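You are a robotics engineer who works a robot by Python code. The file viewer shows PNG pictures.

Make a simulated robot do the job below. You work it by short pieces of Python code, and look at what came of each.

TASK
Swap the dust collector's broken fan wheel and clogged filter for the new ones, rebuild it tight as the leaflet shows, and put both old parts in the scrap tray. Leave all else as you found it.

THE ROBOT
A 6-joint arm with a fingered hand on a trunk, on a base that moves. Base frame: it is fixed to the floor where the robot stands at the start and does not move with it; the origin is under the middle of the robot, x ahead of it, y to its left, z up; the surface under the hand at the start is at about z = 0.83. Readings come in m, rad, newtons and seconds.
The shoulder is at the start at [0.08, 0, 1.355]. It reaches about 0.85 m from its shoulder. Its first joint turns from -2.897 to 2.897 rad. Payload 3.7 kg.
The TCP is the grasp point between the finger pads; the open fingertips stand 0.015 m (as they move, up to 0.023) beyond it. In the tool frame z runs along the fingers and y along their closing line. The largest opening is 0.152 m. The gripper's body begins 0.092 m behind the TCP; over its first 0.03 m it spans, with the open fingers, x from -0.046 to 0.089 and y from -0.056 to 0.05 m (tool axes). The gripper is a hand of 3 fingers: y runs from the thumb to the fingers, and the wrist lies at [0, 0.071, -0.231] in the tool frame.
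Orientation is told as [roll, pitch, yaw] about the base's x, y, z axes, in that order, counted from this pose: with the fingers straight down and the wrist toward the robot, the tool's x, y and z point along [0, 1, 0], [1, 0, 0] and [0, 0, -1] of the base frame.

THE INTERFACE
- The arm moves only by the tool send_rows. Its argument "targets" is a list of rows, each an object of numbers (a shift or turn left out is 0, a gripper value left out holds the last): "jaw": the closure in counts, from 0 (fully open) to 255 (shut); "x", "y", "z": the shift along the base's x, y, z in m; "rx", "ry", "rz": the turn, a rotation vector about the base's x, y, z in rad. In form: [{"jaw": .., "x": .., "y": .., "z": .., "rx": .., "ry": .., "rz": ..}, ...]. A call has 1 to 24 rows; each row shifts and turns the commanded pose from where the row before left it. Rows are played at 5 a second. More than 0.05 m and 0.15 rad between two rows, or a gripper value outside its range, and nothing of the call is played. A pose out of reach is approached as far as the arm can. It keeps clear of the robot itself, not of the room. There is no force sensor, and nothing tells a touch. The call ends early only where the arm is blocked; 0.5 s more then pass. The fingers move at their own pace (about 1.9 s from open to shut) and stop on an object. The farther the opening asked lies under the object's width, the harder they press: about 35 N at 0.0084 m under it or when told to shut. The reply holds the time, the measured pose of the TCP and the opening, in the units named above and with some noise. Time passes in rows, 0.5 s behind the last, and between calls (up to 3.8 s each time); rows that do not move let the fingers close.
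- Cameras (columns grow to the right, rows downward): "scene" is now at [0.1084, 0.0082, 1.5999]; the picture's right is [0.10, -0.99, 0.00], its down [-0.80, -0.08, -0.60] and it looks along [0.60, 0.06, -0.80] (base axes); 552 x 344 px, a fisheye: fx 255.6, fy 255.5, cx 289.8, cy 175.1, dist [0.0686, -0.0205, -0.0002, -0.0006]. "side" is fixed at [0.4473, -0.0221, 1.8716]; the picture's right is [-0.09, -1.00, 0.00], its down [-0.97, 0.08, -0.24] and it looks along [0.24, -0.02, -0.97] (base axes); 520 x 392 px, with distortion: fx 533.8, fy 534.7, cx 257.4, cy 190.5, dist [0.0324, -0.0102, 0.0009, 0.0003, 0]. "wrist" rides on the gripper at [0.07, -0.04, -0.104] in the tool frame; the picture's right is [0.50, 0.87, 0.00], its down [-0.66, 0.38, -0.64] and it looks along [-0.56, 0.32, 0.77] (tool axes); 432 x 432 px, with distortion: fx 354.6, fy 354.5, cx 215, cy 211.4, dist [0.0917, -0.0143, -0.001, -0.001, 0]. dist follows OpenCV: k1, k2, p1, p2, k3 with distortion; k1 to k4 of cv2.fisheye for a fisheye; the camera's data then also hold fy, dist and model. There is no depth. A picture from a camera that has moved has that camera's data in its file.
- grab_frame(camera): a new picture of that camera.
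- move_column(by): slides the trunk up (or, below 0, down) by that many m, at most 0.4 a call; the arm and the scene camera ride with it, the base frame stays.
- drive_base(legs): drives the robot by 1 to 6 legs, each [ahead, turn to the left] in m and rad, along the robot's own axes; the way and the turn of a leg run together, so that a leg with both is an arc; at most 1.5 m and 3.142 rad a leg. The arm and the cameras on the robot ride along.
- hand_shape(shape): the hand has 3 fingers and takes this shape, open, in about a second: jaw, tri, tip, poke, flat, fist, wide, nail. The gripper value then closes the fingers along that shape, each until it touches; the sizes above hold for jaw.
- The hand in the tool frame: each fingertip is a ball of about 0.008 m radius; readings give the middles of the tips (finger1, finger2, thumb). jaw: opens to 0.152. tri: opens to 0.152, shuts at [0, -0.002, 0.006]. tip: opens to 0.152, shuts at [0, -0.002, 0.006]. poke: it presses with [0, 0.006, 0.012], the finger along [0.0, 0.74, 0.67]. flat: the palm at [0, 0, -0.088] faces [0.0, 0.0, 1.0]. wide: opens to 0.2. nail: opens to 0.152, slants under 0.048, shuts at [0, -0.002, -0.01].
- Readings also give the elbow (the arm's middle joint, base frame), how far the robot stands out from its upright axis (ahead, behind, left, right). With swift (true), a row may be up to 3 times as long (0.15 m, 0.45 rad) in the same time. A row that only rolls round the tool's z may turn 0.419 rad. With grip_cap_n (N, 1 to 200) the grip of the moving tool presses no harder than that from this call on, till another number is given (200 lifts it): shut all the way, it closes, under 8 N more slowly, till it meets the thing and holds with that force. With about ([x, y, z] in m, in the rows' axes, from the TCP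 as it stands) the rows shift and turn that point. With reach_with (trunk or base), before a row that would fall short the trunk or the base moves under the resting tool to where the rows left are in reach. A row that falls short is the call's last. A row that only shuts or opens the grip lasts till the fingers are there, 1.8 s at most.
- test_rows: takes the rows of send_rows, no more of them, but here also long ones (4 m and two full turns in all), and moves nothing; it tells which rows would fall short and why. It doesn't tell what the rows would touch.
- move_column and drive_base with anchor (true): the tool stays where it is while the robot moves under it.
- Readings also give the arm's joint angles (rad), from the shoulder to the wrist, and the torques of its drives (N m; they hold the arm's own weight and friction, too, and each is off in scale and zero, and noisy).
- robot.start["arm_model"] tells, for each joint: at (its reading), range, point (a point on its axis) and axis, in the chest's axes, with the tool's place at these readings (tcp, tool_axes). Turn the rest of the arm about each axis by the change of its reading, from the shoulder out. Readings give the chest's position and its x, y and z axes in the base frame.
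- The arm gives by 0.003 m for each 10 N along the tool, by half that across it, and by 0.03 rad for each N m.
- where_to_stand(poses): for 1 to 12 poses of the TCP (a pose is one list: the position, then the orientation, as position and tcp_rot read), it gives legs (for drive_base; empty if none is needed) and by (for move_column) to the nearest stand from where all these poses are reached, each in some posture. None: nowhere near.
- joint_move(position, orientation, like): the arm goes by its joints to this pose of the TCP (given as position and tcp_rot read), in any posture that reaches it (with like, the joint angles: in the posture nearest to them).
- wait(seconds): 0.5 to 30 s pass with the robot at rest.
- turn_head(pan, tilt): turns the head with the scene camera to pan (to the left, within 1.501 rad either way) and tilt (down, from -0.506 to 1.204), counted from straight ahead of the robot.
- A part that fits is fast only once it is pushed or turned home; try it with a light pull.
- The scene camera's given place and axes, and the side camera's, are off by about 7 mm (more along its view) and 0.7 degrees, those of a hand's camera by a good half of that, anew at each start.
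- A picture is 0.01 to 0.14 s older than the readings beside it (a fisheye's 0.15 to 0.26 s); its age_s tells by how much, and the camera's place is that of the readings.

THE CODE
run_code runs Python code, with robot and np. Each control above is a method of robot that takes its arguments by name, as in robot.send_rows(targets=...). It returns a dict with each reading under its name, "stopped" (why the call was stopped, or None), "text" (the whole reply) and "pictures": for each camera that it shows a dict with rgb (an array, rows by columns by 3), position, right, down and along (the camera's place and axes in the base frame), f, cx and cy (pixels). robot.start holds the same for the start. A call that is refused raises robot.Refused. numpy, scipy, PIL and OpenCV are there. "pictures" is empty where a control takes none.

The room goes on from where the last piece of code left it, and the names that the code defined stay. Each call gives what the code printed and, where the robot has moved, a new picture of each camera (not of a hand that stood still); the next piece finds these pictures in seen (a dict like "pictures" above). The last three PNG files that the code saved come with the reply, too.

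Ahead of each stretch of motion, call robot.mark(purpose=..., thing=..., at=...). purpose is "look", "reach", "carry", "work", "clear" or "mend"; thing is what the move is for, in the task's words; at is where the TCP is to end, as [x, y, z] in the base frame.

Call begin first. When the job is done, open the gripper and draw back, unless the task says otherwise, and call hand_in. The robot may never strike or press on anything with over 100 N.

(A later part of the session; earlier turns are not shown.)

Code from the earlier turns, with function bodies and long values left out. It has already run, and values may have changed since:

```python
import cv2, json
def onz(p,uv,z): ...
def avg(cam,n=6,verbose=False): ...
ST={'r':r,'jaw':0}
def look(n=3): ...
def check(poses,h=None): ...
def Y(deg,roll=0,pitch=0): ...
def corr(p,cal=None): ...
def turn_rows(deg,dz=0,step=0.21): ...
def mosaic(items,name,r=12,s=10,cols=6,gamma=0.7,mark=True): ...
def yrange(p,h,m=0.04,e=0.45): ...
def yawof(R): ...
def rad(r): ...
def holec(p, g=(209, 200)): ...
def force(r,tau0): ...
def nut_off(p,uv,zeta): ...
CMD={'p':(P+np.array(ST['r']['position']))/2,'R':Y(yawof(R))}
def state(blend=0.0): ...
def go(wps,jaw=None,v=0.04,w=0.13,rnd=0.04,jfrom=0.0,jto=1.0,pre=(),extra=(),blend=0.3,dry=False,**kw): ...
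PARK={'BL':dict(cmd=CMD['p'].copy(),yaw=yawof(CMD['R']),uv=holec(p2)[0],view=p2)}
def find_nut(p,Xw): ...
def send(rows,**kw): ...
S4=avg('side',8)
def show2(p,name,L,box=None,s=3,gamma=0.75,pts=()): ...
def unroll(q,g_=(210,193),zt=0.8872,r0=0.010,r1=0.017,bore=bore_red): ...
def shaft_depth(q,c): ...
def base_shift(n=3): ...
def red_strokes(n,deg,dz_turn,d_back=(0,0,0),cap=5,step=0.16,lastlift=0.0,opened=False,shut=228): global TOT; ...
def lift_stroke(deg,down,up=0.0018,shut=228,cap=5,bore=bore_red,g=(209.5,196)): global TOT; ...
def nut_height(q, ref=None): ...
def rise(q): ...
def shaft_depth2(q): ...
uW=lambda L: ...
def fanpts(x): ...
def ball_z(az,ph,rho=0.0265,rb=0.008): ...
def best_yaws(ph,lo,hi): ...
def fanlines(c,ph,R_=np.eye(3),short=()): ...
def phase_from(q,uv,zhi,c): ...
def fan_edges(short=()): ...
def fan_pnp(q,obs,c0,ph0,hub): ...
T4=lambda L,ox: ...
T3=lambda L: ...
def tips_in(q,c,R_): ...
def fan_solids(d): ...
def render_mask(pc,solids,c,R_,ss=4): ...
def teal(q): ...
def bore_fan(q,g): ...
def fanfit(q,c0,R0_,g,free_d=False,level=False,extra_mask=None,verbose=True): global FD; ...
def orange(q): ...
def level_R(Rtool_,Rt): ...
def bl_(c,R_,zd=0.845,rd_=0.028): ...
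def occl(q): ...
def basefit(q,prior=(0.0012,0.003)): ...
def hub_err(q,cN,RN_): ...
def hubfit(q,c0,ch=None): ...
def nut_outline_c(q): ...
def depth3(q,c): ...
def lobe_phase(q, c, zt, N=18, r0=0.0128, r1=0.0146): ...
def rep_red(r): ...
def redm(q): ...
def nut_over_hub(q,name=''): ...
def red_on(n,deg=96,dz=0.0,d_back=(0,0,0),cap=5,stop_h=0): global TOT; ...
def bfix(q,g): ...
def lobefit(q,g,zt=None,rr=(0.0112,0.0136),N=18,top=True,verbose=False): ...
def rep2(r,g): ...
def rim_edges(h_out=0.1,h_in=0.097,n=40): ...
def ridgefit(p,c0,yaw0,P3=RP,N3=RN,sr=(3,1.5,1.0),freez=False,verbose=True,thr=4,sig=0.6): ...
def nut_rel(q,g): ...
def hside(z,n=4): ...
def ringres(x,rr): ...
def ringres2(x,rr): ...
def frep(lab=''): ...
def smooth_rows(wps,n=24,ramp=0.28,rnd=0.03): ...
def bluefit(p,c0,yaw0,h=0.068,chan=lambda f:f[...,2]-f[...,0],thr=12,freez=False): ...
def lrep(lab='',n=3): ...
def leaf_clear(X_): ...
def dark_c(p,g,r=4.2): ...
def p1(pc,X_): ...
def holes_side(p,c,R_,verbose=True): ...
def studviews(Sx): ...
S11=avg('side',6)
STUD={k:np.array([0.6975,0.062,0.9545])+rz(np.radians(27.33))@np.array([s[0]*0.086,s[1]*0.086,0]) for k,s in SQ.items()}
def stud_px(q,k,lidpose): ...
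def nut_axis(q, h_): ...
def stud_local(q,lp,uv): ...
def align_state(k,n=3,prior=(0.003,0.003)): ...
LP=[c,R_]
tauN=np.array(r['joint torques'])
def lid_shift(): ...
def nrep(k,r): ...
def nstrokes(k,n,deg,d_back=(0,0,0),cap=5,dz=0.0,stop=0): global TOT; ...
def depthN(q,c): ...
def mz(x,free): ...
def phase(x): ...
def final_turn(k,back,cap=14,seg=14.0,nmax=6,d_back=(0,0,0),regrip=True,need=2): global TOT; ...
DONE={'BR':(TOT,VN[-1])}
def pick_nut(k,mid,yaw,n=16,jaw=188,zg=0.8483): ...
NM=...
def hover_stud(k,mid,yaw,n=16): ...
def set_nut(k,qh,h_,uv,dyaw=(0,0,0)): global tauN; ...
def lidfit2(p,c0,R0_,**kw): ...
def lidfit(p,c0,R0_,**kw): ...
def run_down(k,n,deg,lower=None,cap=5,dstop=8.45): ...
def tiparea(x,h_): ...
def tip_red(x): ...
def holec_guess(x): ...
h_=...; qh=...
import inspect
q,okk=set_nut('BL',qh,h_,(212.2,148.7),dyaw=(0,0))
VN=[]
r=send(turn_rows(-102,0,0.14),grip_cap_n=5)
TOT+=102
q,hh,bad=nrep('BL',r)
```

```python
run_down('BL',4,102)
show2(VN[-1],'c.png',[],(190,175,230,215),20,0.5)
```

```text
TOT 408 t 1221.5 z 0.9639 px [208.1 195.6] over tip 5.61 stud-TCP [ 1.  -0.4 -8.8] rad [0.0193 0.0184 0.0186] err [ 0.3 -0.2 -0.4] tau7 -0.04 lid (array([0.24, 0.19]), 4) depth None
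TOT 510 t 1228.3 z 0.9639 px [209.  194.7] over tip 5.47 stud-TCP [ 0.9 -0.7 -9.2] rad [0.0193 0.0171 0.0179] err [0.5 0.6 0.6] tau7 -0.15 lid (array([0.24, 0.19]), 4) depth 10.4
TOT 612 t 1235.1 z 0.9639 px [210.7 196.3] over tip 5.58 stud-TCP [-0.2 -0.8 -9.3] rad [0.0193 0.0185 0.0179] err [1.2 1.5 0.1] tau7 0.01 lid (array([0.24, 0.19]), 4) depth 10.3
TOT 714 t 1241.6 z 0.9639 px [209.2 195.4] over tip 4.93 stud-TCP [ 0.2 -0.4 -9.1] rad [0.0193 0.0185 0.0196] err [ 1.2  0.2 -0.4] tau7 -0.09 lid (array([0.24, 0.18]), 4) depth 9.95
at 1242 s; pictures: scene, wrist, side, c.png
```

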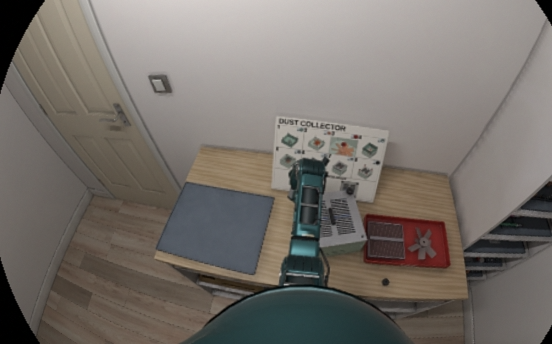

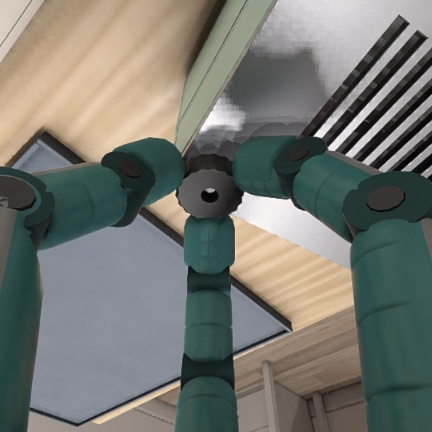

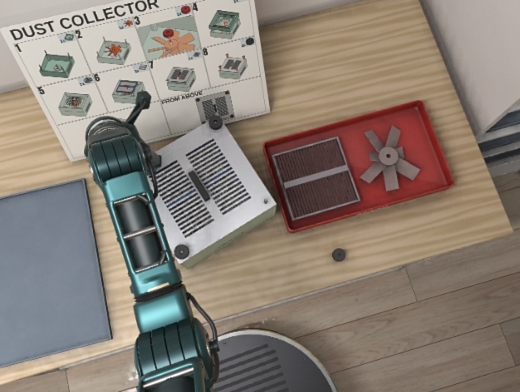

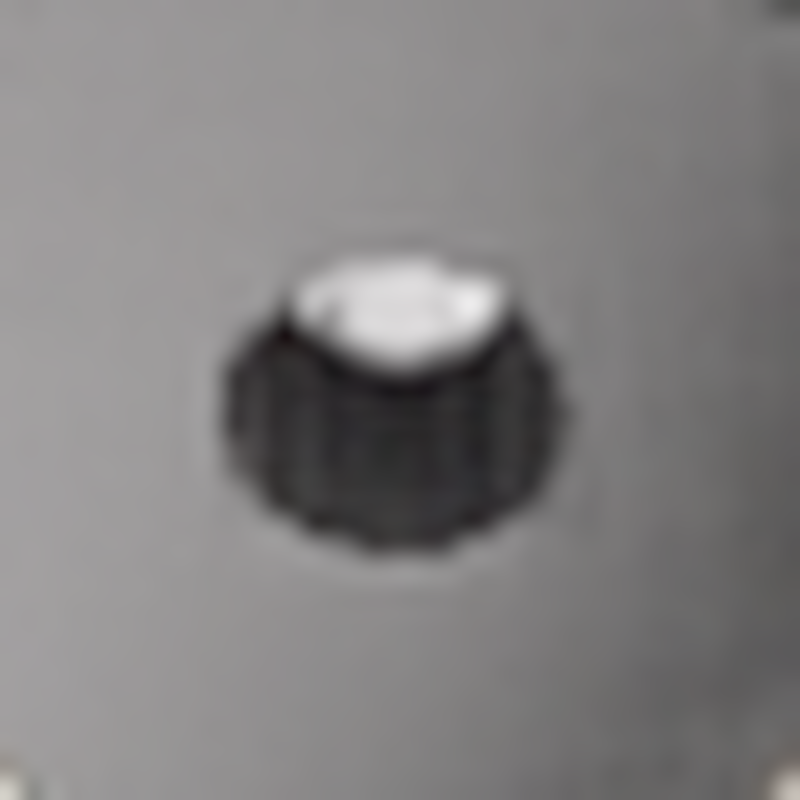

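```python
run_down('BL',4,102,lower={1:-0.0003})
show2(VN[-1],'c.png',[],(160,130,270,240),6,0.6)
```

```text
TOT 816 t 1248.2 z 0.9639 px [208.9 194.8] over tip 4.71 stud-TCP [ 0.4 -0.4 -9.1] rad [0.0183 0.0185 0.019 ] err [ 1.1  0.3 -0.5] tau7 -0.13 lid (array([0.23, 0.18]), 4) depth 9.4
TOT 918 t 1254.9 z 0.9636 px [210.2 195.4] over tip 4.22 stud-TCP [-0.  -0.6 -8.6] rad [0.0183 0.0185 0.0171] err [ 1.5  0.7 -0.4] tau7 -0.16 lid (array([0.23, 0.18]), 4) depth 9.25
TOT 1020 t 1261.6 z 0.9636 px [207.4 193.7] over tip 3.89 stud-TCP [ 0.9  0.  -8.7] rad [0.0192 0.0185 0.0195] err [ 0.3 -0.   0.3] tau7 -0.02 lid (array([0.24, 0.18]), 4) depth 8.5
TOT 1122 t 1268.1 z 0.9636 px [207.4 193.8] over tip 3.67 stud-TCP [ 0.5  0.2 -9.1] rad [0.0192 0.0179 0.0195] err [ 1.2 -0.2  0.4] tau7 -0.01 lid (array([0.26, 0.2 ]), 4) depth 7.85
at 1268 s; pictures: scene, wrist, side, c.png
```

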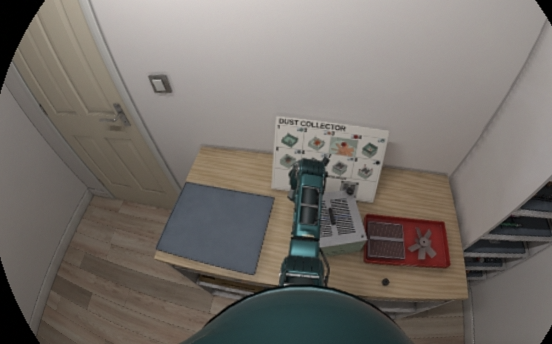

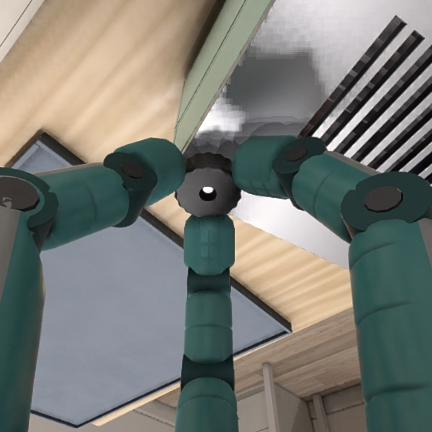

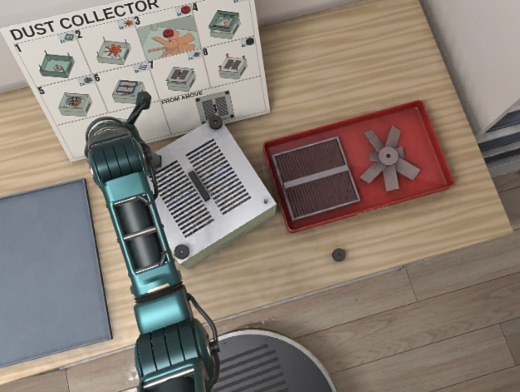

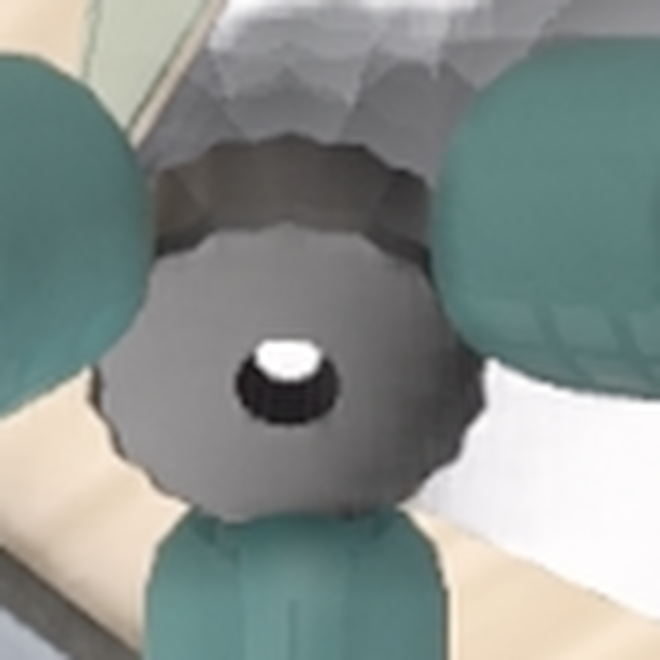

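```python
run_down('BL',1,102,lower={0:-0.0002},cap=14)
print(ST['r']['joint torques'], phase(VN[-1]))
show2(VN[-1],'c.png',[],(160,130,270,240),6,0.6)
```

```text
TOT 1224 t 1274.8 z 0.9634 px [208.9 196. ] over tip 3.61 stud-TCP [-0.6  0.2 -8.8] rad [0.0177 0.0173 0.0176] err [1.3 0.  0.2] tau7 0.1 lid (array([0.29, 0.21]), 4) depth 7.8
[-0.3, 10.62, -0.31, 5.07, 0.15, 0.49, 0.1] (10.27954442556507, [(10.0, 0.53), (10.9, 0.24)])
at 1275 s; pictures: scene, wrist, side, c.png
```

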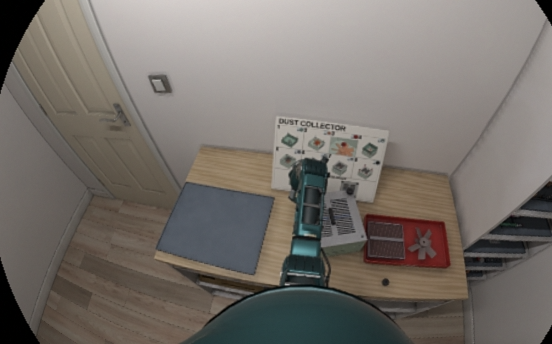

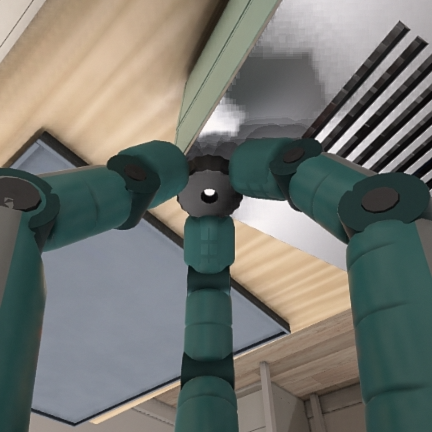

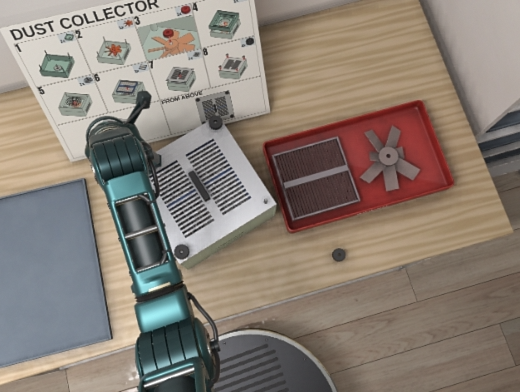

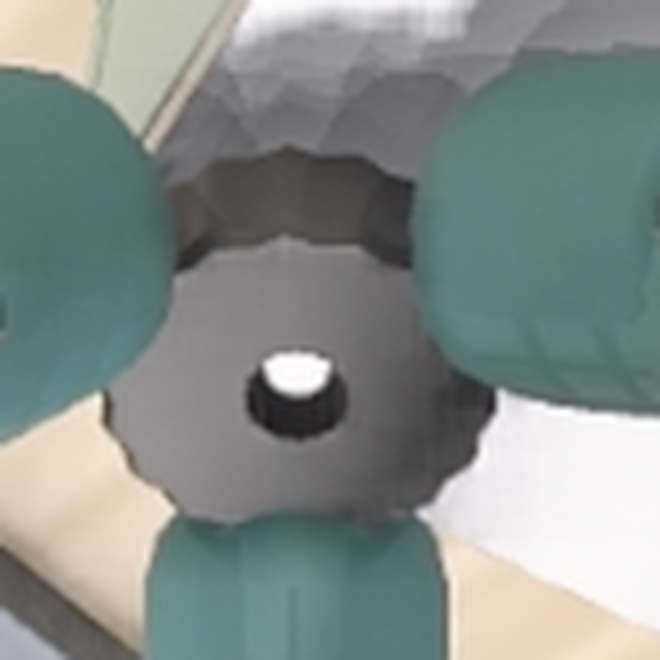

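```python
final_turn('BL',60,cap=15,seg=12,nmax=5,d_back=(0,0,-0.0002))
mosaic([('',x,x['h']) for x in VN[-6:]],'c.png',r=45,s=4,cols=3,gamma=0.6); state()
```

```text
TOT 1236 t 1279.2 z 0.9632 px [210.3 194.2] over tip 3.87 stud-TCP [ 1.  -0.5 -8.2] rad [0.0177 0.0154 0.0176] err [ 0.   0.1 -1.7] tau7 0.05 lid (array([0.37, 0.22]), 3)
      yaw -104 nut turned 8.4 of 12 [(2.6, 0.37), (0.6, 0.2)] depth 8.0 tau [-0.43, 13.57, -0.06, 5.7, 0.63, 0.65, 0.05]
TOT 1248 t 1280.2 z 0.9632 px [210.2 194.2] over tip 3.69 stud-TCP [ 1.  -0.6 -7.9] rad [0.0177 0.0154 0.0176] err [ 0.8  0.2 -1.1] tau7 -0.09 lid (array([0.36, 0.23]), 3)
      yaw -116 nut turned 10.2 of 12 [(12.3, 0.34), (10.8, 0.23)] depth 7.7 tau [0.82, 13.08, -0.06, 5.1, 0.07, 0.92, -0.09]
TOT 1260 t 1281.4 z 0.9632 px [210.1 194.2] over tip 4.63 stud-TCP [ 4.4  0.6 -4.5] rad [0.0177 0.0154 0.0176] err [ 0.3  1.3 -0.1] tau7 0.1 lid (array([0.36, 0.23]), 3)
      yaw -128 nut turned 9.9 of 12 [(2.2, 0.47), (1.2, 0.26)] depth 7.65 tau [0.77, 11.19, -0.15, 5.12, 0.24, 0.48, 0.1]
TOT 1272 t 1282.7 z 0.9632 px [209.8 194.8] over tip 3.75 stud-TCP [ 0.3 -0.6 -8.2] rad [0.0177 0.0166 0.0176] err [1.3 0.5 0.1] tau7 0.21 lid (array([0.3 , 0.22]), 4)
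      yaw -140 nut turned 8.8 of 12 [(12.7, 0.49), (13.5, 0.3)] depth 7.65 tau [0.24, 11.26, -0.24, 5.09, 0.29, 0.29, 0.21]
TOT 1284 t 1284.0 z 0.9632 px [209.1 195.4] over tip 3.55 stud-TCP [-0.  -0.2 -8.2] rad [0.0177 0.0176 0.0176] err [ 1.2  0.1 -0.6] tau7 0.26 lid (array([0.31, 0.22]), 4)
      yaw -152 nut turned 9.0 of 12 [(3.8, 0.54), (4.3, 0.3)] depth 7.7 tau [-0.16, 10.07, -0.11, 4.9, 0.25, 0.38, 0.26]
t 1284.0 cmd [0.7339 0.1769 0.9632] yaw -152.1 err mm [ 1.2  0.1 -0.6] deg [0.04 0.2  0.29] gap 0.0213 h 1.4752 q [0.012, 0.405, 0.0, 1.368, 0.182, -1.1, 2.861]
at 1284 s; pictures: scene, wrist, side, c.png
```

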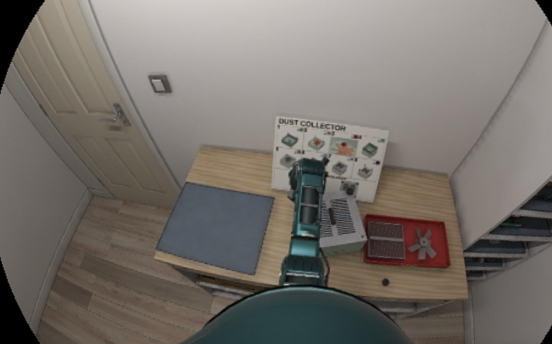

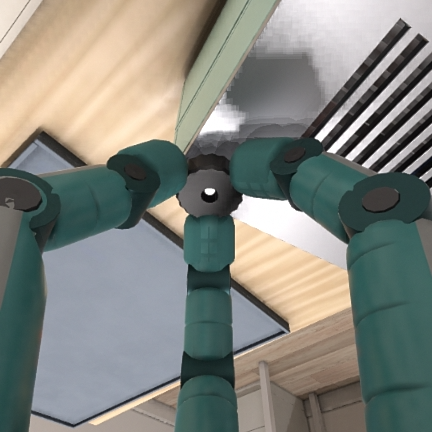

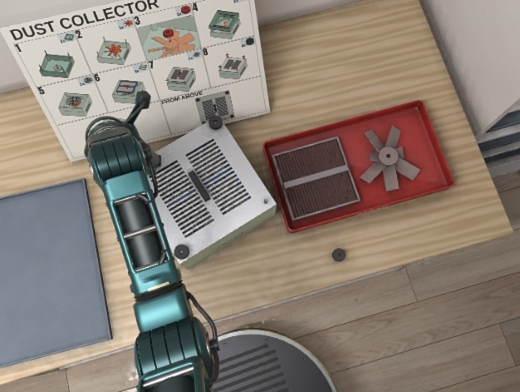

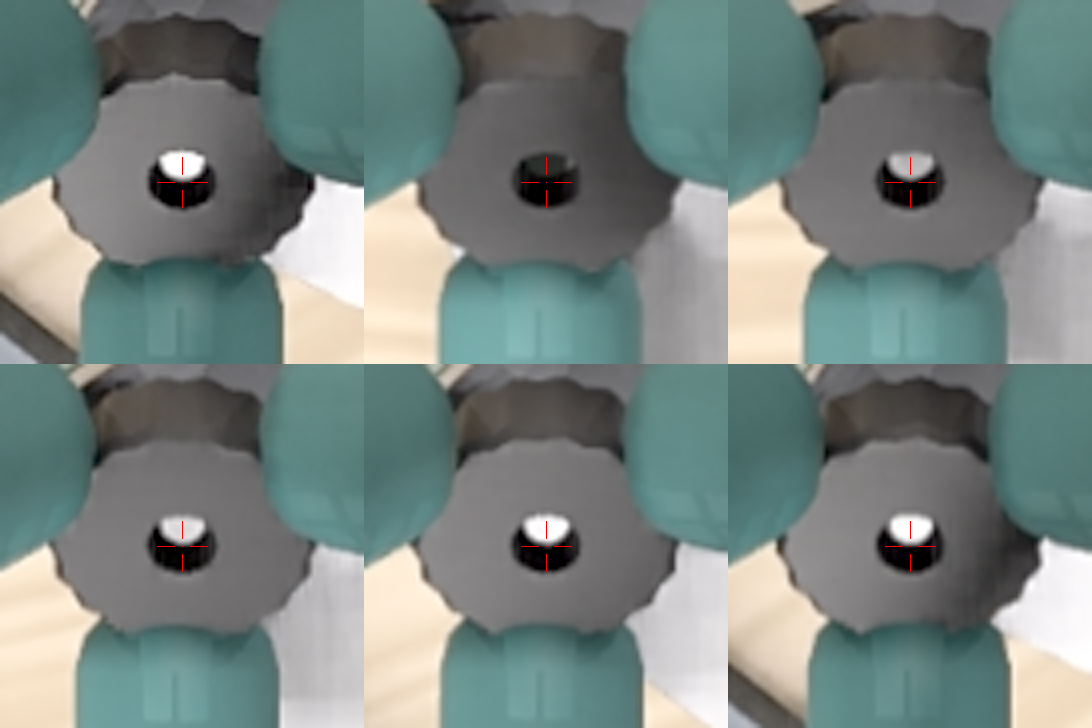

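```python
final_turn('BL',48,cap=15,seg=12,nmax=4,d_back=(0,0,0))
mosaic([('',x,x['h']) for x in VN[-6:]],'c.png',r=45,s=4,cols=3,gamma=0.6); state()
```

```text
TOT 1296 t 1288.2 z 0.9632 px [208.8 196.4] over tip 3.67 stud-TCP [ 0.5 -0.1 -7.1] rad [0.0182 0.0181 0.0176] err [ 0.8 -0.5 -1.3] tau7 0.34 lid (array([0.37, 0.23]), 3)
      yaw -116 nut turned 0.8 of 12 [(3.4, 0.6), (2.5, 0.24)] depth 7.85 tau [-0.16, 11.61, -0.04, 5.13, 0.49, 0.26, 0.34]
TOT 1308 t 1289.4 z 0.9632 px [205.9 194. ] over tip 3.71 stud-TCP [ 1.4  0.9 -7.6] rad [0.0174 0.0165 0.0193] err [-0.2 -1.1 -0.9] tau7 0.07 lid (array([0.36, 0.22]), 3)
      yaw -128 nut turned 1.5 of 12 [(2.2, 0.45), (0.9, 0.29)] depth 7.75 tau [-0.27, 13.38, 0.29, 5.7, 0.66, 1.35, 0.07]
STOPPED TURNING
t 1289.4 cmd [0.7339 0.1769 0.9632] yaw -128.1 err mm [-0.2 -1.1 -0.9] deg [0.12 0.32 0.14] gap 0.0233 h 1.4747 q [0.075, 0.449, 0.0, 1.292, 0.476, -1.223, 2.367]
at 1289 s; pictures: scene, wrist, side, c.png
```

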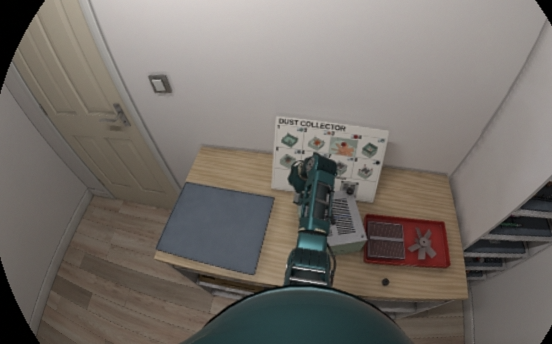

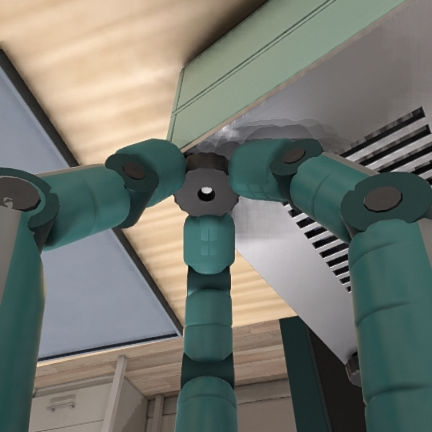

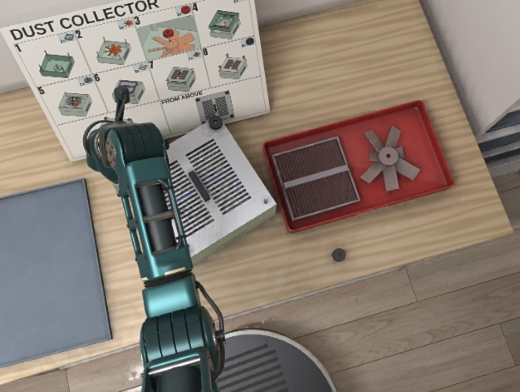

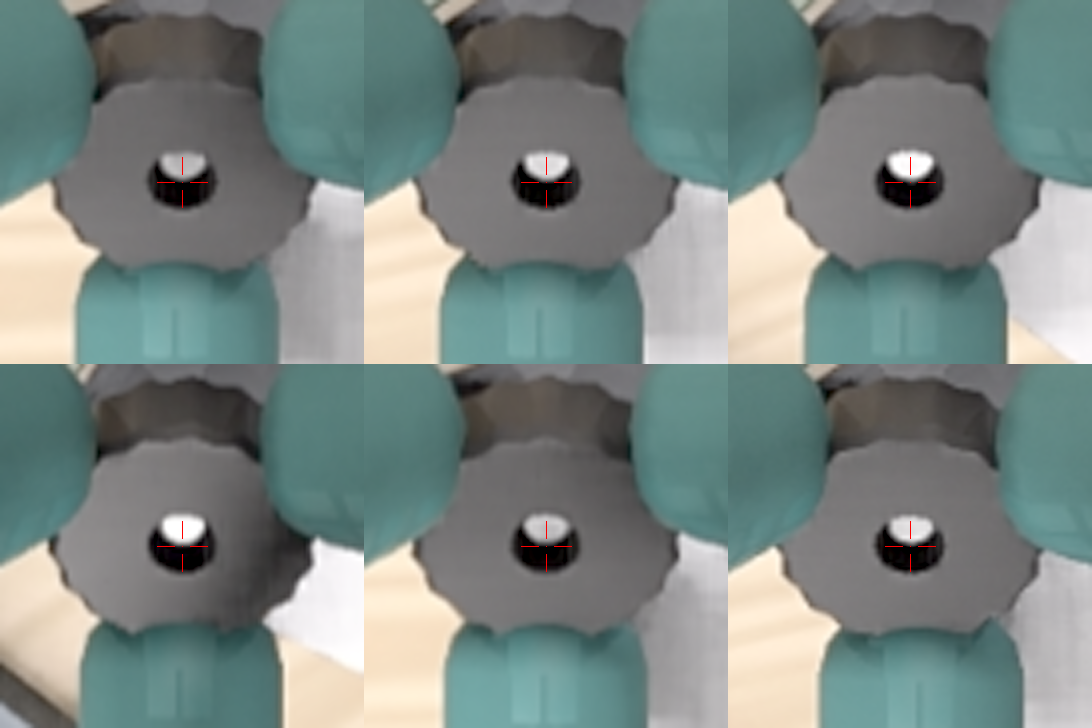

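```python
print(type(DONE), list(DONE.keys()) if isinstance(DONE,dict) else len(DONE))
try: DONE['BL']=VN
except Exception as e: print(e)
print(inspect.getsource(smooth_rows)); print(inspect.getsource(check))
print(PARK['FR']['cmd'], yawof(CMD['R']))
mid=[((0.7339,0.1769,0.997),Y(-128)),((0.60,-0.12,0.997),Y(-155)),((0.5676,-0.1899,0.96),Y(-165))]
pk=PARK['FR']['cmd']
rows,ps=smooth_rows(mid+[((pk[0],pk[1],0.895),Y(-165)),((pk[0],pk[1],0.868),Y(-165))],19,rnd=0.03); print(check(ps))
for p_,R_ in ps: print(np.round(p_,3), round(yawof(R_)))
```

```text
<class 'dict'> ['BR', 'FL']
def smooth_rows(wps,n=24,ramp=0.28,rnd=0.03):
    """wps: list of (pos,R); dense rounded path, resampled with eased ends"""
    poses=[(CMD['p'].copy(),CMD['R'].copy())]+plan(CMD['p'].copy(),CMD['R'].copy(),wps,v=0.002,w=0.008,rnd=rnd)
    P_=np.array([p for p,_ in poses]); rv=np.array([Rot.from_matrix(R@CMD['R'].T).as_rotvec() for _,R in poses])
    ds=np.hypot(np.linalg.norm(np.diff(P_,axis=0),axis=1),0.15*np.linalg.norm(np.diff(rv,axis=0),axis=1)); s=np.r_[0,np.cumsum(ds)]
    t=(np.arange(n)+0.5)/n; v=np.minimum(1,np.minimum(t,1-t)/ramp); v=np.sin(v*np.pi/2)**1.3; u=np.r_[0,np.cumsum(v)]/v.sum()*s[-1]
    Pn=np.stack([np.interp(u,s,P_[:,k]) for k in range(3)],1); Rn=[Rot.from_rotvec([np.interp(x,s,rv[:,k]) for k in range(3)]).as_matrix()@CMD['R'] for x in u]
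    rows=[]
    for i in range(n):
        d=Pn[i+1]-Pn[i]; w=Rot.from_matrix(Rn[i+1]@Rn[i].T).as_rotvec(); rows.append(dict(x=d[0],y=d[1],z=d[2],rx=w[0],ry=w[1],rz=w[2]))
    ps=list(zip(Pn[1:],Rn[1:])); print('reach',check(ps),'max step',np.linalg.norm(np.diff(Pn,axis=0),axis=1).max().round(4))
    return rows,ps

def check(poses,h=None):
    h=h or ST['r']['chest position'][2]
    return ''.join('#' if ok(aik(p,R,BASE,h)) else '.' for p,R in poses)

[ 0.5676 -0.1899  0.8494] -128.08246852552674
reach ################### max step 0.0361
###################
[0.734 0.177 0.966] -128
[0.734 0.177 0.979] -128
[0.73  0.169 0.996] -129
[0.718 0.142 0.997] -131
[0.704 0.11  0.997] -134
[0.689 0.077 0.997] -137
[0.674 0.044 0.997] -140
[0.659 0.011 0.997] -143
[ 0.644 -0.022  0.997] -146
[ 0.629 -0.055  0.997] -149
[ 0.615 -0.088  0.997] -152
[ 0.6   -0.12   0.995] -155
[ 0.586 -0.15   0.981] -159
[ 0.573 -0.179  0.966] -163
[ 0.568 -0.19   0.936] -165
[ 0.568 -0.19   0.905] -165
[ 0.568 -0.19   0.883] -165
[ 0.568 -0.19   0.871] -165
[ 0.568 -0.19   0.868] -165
at 1289 s; pictures: none, as the robot has not moved
```

```python
robot.mark(purpose="clear",thing=NM['BL'],at=[0.7339,0.1769,0.967])
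send([dict(jaw=188),dict(z=0.004)])
okp=pick_nut('FR',mid,-165,n=19); print(okp)
```

```text
reach ################### max step 0.0359
t 1295.1 cmd [ 0.5676 -0.1899  0.868 ] yaw -165.0 err mm [-0.3 -1.2 -0.6] deg [-0.07  0.24 -0.29] gap 0.0409 h 1.4747 q [1.047, 0.166, 0.0, 1.363, 0.635, -1.215, 1.955]
hover [207.4 168.3] [206.2 168. ] [  0.5   0.9 -23.9]
t 1295.9 cmd [ 0.5681 -0.1894  0.8483] yaw -165.0 err mm [ 0.3 -0.  -0.1] deg [-0.09  0.2  -0.22] gap 0.0409 h 1.4747 q [1.042, 0.178, 0.0, 1.274, 0.653, -1.15, 1.909]
down [211.3 194.9] [-0.8 -0.3 -5.6] (array([0.0275, 0.0285, 0.028 ]), array([0.0063, 0.0055, 0.0052]))
closed [209.2 195.8] (array([0.0183, 0.0199, 0.0175]), array([0.0053, 0.006 , 0.0061])) 0.0208
lifted [209.3 195.9] [0.0183 0.0199 0.0175]
True
at 1299 s; pictures: scene, wrist, side, c.png
```

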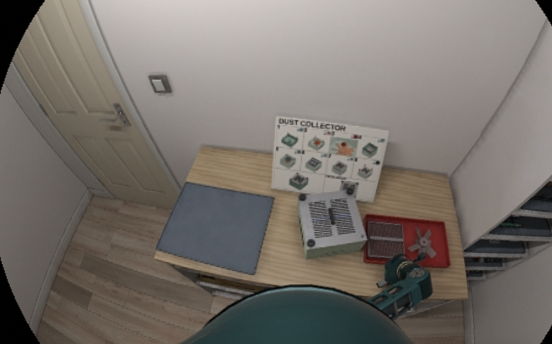

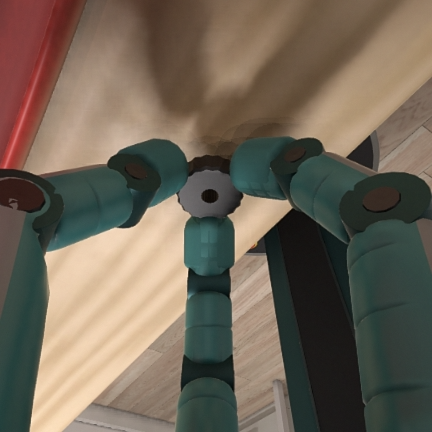

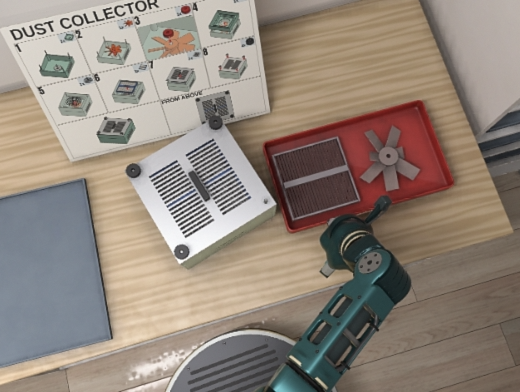

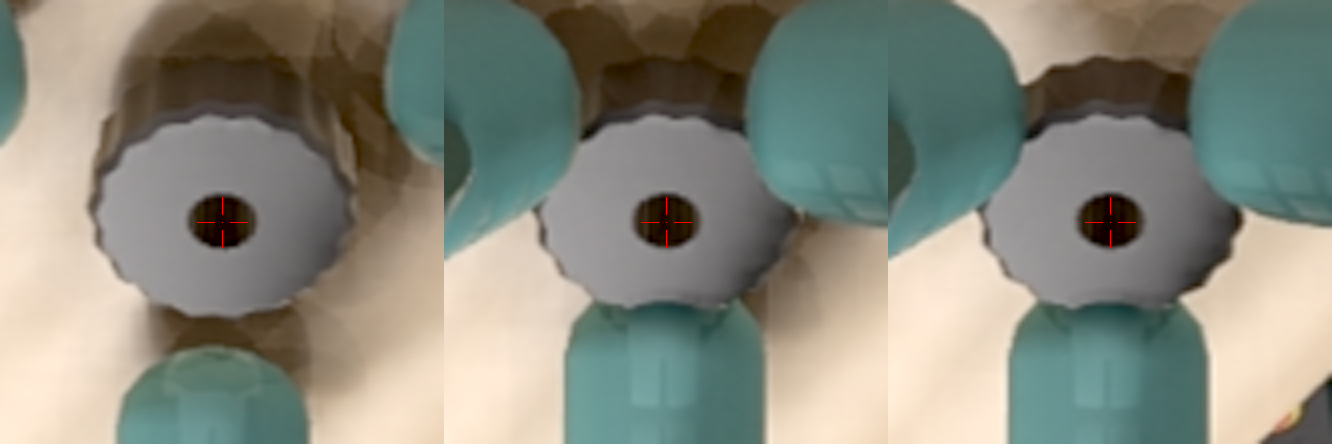

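```python
for z in (0.997,0.985,0.976,0.966,0.963): print(z, yrange(np.array([0.6606,-0.0539,z]),ST['r']['chest position'][2]))
mid=[((0.575,-0.178,0.955),Y(-150)),((0.615,-0.12,0.997),Y(-128))]
s_=STUD['FR']
rows,ps=smooth_rows(mid+[((s_[0],s_[1],0.997),Y(-104))],15,rnd=0.03); print(check(ps))
for p_,R_ in ps: print(np.round(p_,3), round(yawof(R_)))
```

```text
0.997 (-184, -100, 84)
0.985 (-184, -97, 87)
0.976 (-184, -94, 90)
0.966 (-184, -91, 93)
0.963 (-184, -90, 94)
reach ############### max step 0.0239
###############
[ 0.568 -0.189  0.867] -165
[ 0.569 -0.188  0.877] -163
[ 0.57  -0.186  0.895] -160
[ 0.572 -0.183  0.918] -156
[ 0.574 -0.18   0.941] -152
[ 0.58  -0.171  0.96 ] -147
[ 0.59  -0.156  0.971] -141
[ 0.601 -0.141  0.982] -136
[ 0.611 -0.125  0.993] -130
[ 0.623 -0.109  0.997] -124
[ 0.634 -0.092  0.997] -118
[ 0.645 -0.076  0.997] -112
[ 0.654 -0.063  0.997] -107
[ 0.659 -0.056  0.997] -105
[ 0.661 -0.054  0.997] -104
at 1299 s; pictures: none, as the robot has not moved
```

```python
qh,h_=hover_stud('FR',mid,-104,n=15)
```

```text
reach ############### max step 0.0239
t 1302.5 cmd [ 0.6606 -0.0539  0.997 ] yaw -104.0 err mm [-0.2  0.8  1.6] deg [ 0.07  0.16 -0.1 ] gap 0.0104 h 1.4747 q [0.651, 0.396, 0.0, 1.515, 0.745, -1.929, 1.684]
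[221.5028 206.8202]
edges 97 of 118 med 0.32 c [0.6969 0.0607 0.9453] rpy [-0.2   0.04 27.24]
[ 0.6598 -0.0551  0.956 ] [-0.0002 -0.0015 -0.0426] [213.5777 146.5652]
at 1302 s; pictures: scene, wrist, side, w.png, c.png
```

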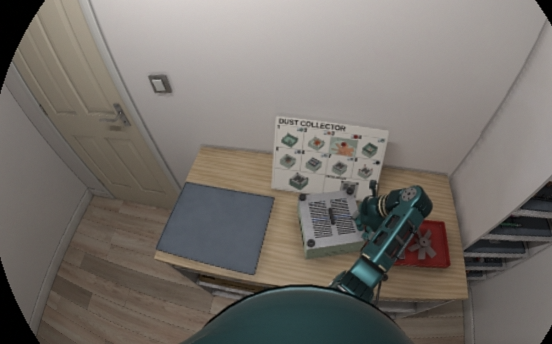

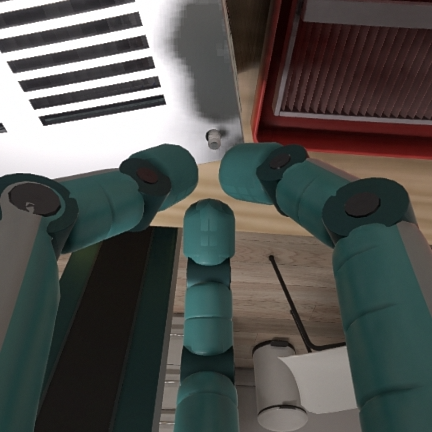

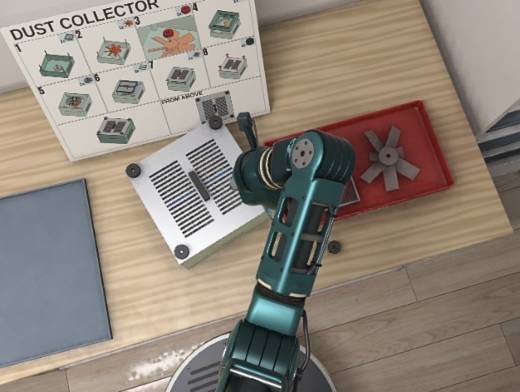

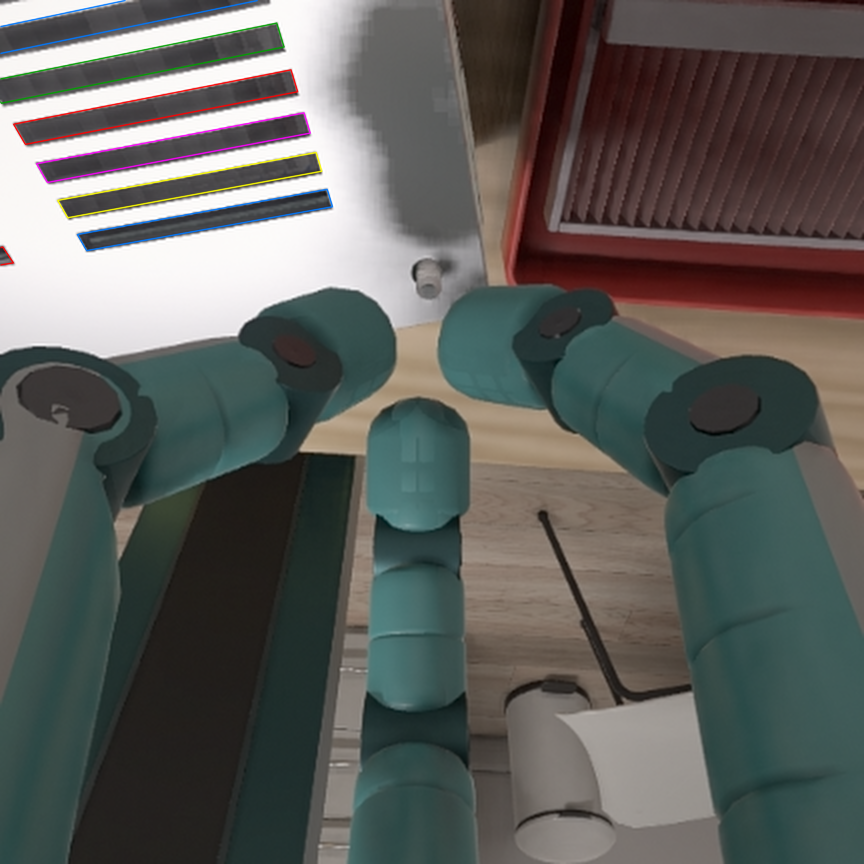

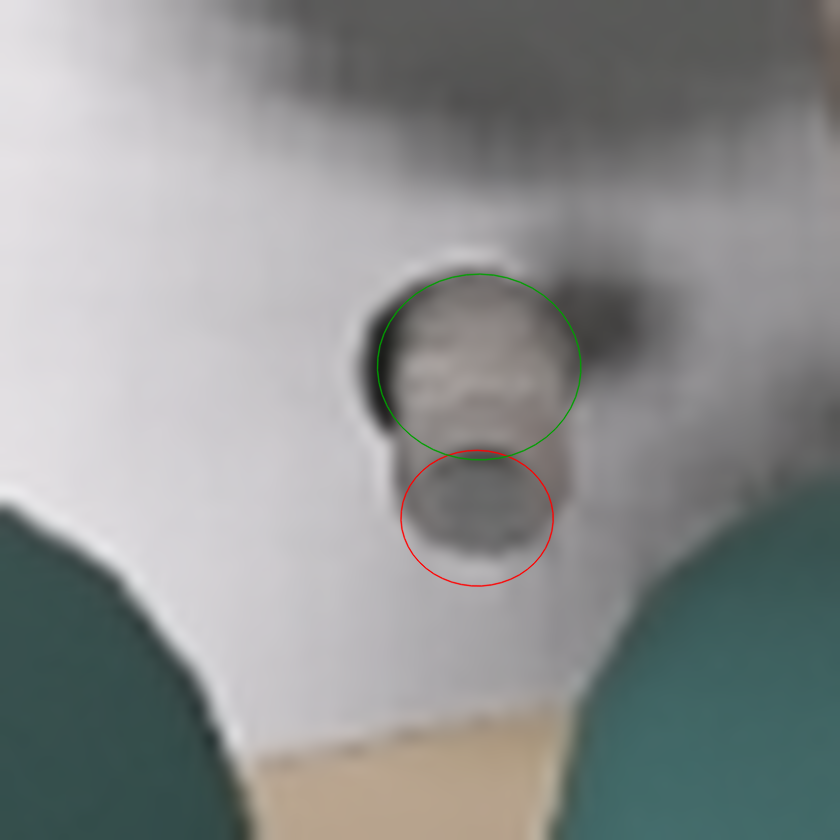

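```python
Sd=avg('side',12)
show2(Sd,'c.png',[],(315,227,360,272),18,0.7)
show2(S11,'d.png',[],(315,227,360,272),18,0.7)
```

```text
at 1302 s; pictures: c.png, d.png
```

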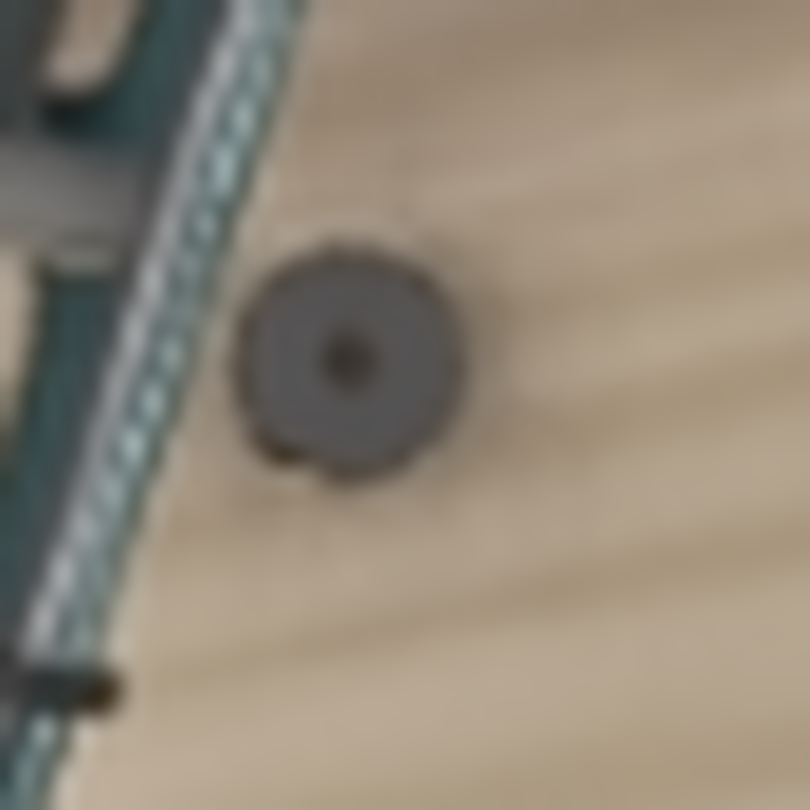

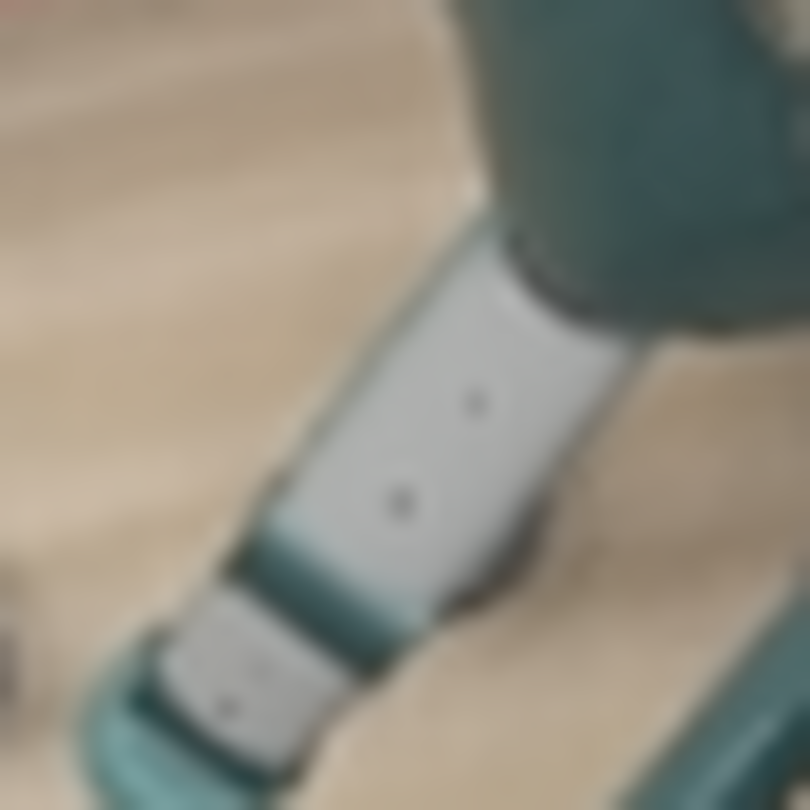

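```python
def blob(p,g,rr=9):
    G=(p['fl'] if 'fl' in p else p['rgb']).astype(float)[...,0]; x0,y0=int(g[0]),int(g[1])
    yy,xx=np.mgrid[y0-rr:y0+rr+1,x0-rr:x0+rr+1]; v=G[y0-rr:y0+rr+1,x0-rr:x0+rr+1]
    m=(v<85)&(np.hypot(xx-g[0],yy-g[1])<7.2); return np.array([xx[m].mean(),yy[m].mean()]),m.sum()
uv,n_=blob(Sd,(334,246.6)); print(uv,n_, onz(corr(Sd),uv,0.8435))
for nm_ in ('S4','S8','S11','SQ'):
    try:
        p_=globals()[nm_]; u0,n0=blob(p_,(338.3,254.3)); print(nm_,u0,n0,onz(corr(p_),u0,0.8435))
    except Exception as e: print(nm_,e)
print(p1(corr(Sd),np.array([0.5681,-0.1894,0.8435])))
```

```text
[333.9429 246.8143] 140 [ 0.5812 -0.1802  0.8435]
S4 [338.6929 254.5357] 140 [ 0.5656 -0.1874  0.8435]
S8 [338.4173 254.3701] 127 [ 0.566  -0.1869  0.8435]
S11 [341.1538 258.1538] 26 [ 0.5584 -0.1912  0.8435]
SQ 'rgb'
[339.5533 253.1711]
at 1302 s; pictures: none, as the robot has not moved
```

```python
from PIL import Image
def crop(p,c,r=12,s=24,g=0.6):
    a=(p['fl'] if 'fl' in p else p['rgb']).astype(np.float32)
    M=np.array([[1/s,0,c[0]-r],[0,1/s,c[1]-r]],np.float32)
    o=cv2.warpAffine(a,M,(2*r*s,2*r*s),flags=cv2.INTER_CUBIC|cv2.WARP_INVERSE_MAP); return (255*(np.clip(o,0,255)/255)**g).astype(np.uint8)
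Image.fromarray(np.hstack([crop(Sd,uv),crop(S4,(338.7,254.5))])).save('c.png')
NP_=np.array([0.5836,-0.1823])
a_=onz(corr(Sd),(290,231),0.855); b_=onz(corr(Sd),(452,186),0.855); print(a_,b_)
t_=(b_-a_)[:2]; t_/=np.linalg.norm(t_); n2=np.array([-t_[1],t_[0]]); print('normal',np.degrees(np.arctan2(n2[1],n2[0])),'dist',(a_[:2]-np.array([0.5812,-0.1802]))@n2)
for z in (0.848,0.87,0.90,0.93,0.96,0.99): print(z, yrange(np.array([*NP_,z]),ST['r']['chest position'][2]))
```

```text
[ 0.6173 -0.0982  0.855 ] [ 0.6782 -0.4219  0.855 ]
normal 10.659703370574665 dist 0.050591273105512646
0.848 (-208, -74, 134)
0.87 (-207, -35, 172)
0.9 (-207, -88, 119)
0.93 (-206, -103, 103)
0.96 (-205, -114, 91)
0.99 (-205, -123, 82)
at 1302 s; pictures: c.png
```

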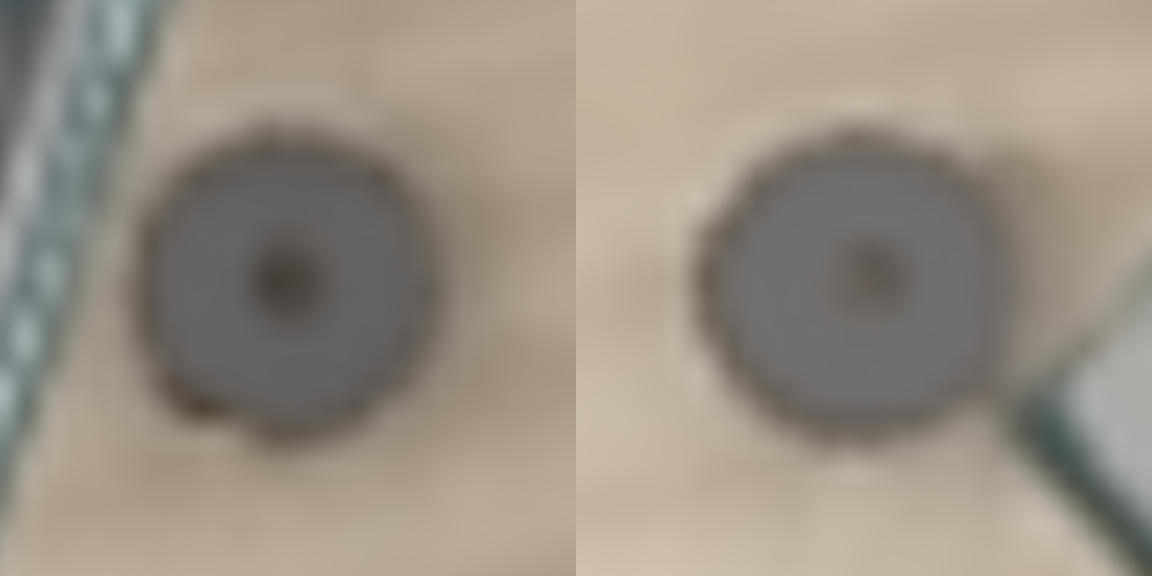

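```python
robot.mark(purpose="mend",thing=NM['FR'],at=[0.5836,-0.1823,0.8483])
rows,ps=smooth_rows([((0.615,-0.13,0.992),Y(-122)),((0.5836,-0.1823,0.94),Y(-120)),((0.5836,-0.1823,0.895),Y(-114)),((0.5836,-0.1823,0.872),Y(-114))],14,rnd=0.03)
assert '.' not in check(ps)
rows[1]['jaw']=188
send(rows); state(0.3); q=look(4); N,c_,g_=find_nut(q,[0.5836,-0.1823,0.8435]); off_=N-q['P']; print('hover',c_.round(1),g_.round(1),(off_*1000).round(1))
show2(q,'c.png',[],(160,115,260,215),9,0.6)
```

```text
reach ############## max step 0.0231
t 1305.6 cmd [ 0.5836 -0.1823  0.872 ] yaw -114.0 err mm [-0.1  0.6 -0.9] deg [ 0.21 -0.09 -0.26] gap 0.0394 h 1.4747 q [1.019, 0.394, 0.0, 1.035, 0.658, -1.679, 1.215]
hover [208.8 165.6] [212.6 164.2] [ -0.5   0.6 -26.4]
at 1306 s; pictures: scene, wrist, side, c.png
```

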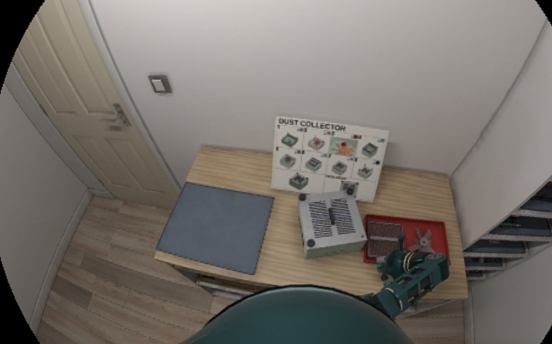

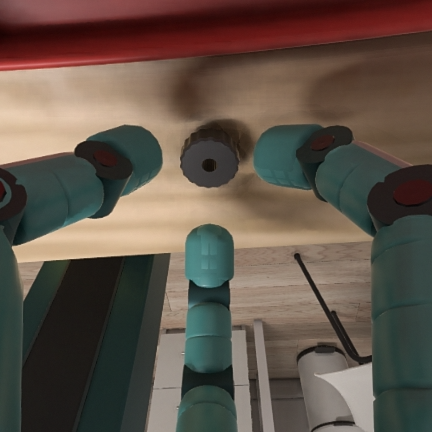

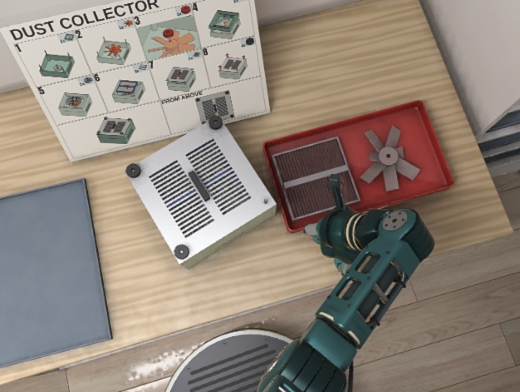

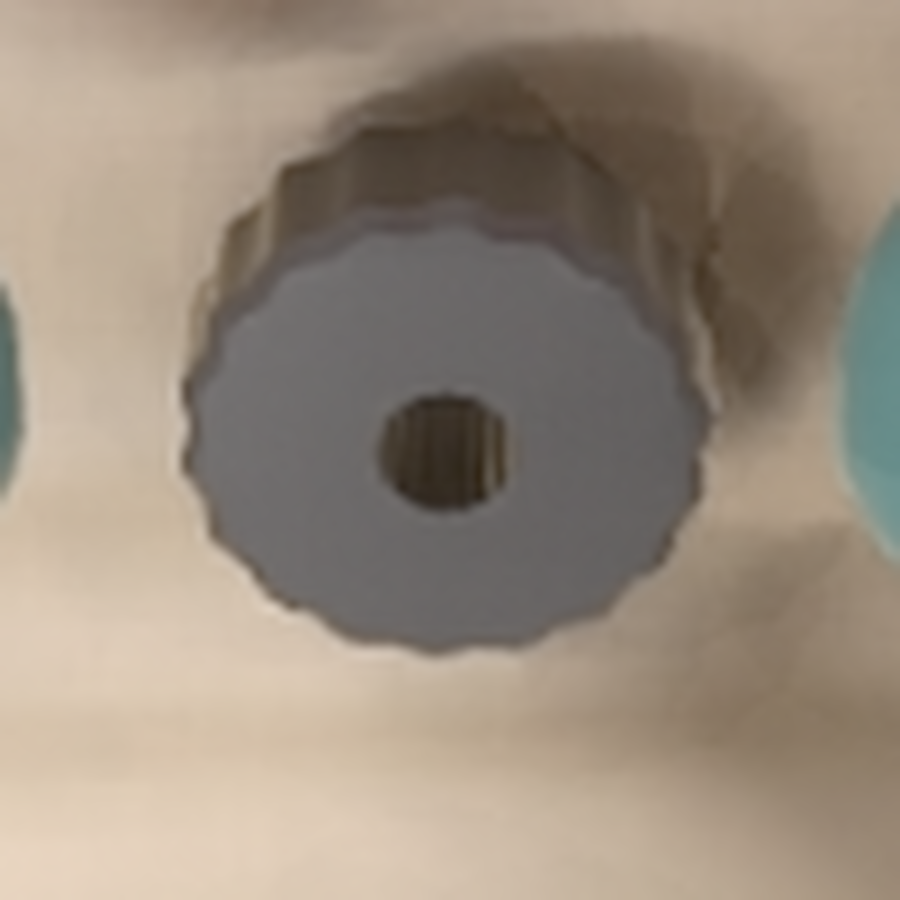

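```python
zg=0.8481; yaw=-114
go([((CMD['p'][0]+off_[0],CMD['p'][1]+off_[1],zg),Y(yaw))],v=0.01,blend=0); q=look(3); h_,_=holec(q); o=nut_off(q,h_,0.0056); print('down',h_.round(1),(o*1000).round(1),rad(ST['r']))
assert np.hypot(*o[:2])<0.003
r=send([dict(x=0.5*o[0],y=0.5*o[1],jaw=200),dict(jaw=236),dict(z=0.0),dict(z=0.0)],grip_cap_n=10); q0_=look(3); h0,_=holec(q0_); print('closed',h0.round(1),rad(r),r['finger_gap'])
s_=STUD['FR']; robot.mark(purpose="carry",thing=NM['FR'],at=[float(s_[0]),float(s_[1]),0.965])
r=send([dict(z=0.002),dict(z=0.005),dict(z=0.006),dict(z=0.003)]); q1=look(3); h1,_=holec(q1); print('lifted',h1.round(1),rad(r)[0])
mosaic([('',q,h_),('',q0_,h0),('',q1,h1)],'c.png',r=55,s=4,cols=3,gamma=0.6)
```

```text
t 1306.7 cmd [ 0.5831 -0.1815  0.8481] yaw -114.0 err mm [-0.5 -0.8 -0.8] deg [-0.29 -0.15  0.08] gap 0.0394 h 1.4747 q [1.016, 0.419, 0.0, 0.902, 0.648, -1.59, 1.143]
down [208.3 196.4] [-1.1  0.2 -5.6] (array([0.0279, 0.0271, 0.0281]), array([0.0062, 0.006 , 0.0063]))
closed [205.4 195.3] (array([0.0175, 0.0178, 0.0195]), array([0.0042, 0.0043, 0.0038])) 0.0306
lifted [204.9 195.7] [0.0175 0.0178 0.0195]
at 1310 s; pictures: scene, wrist, side, c.png
```

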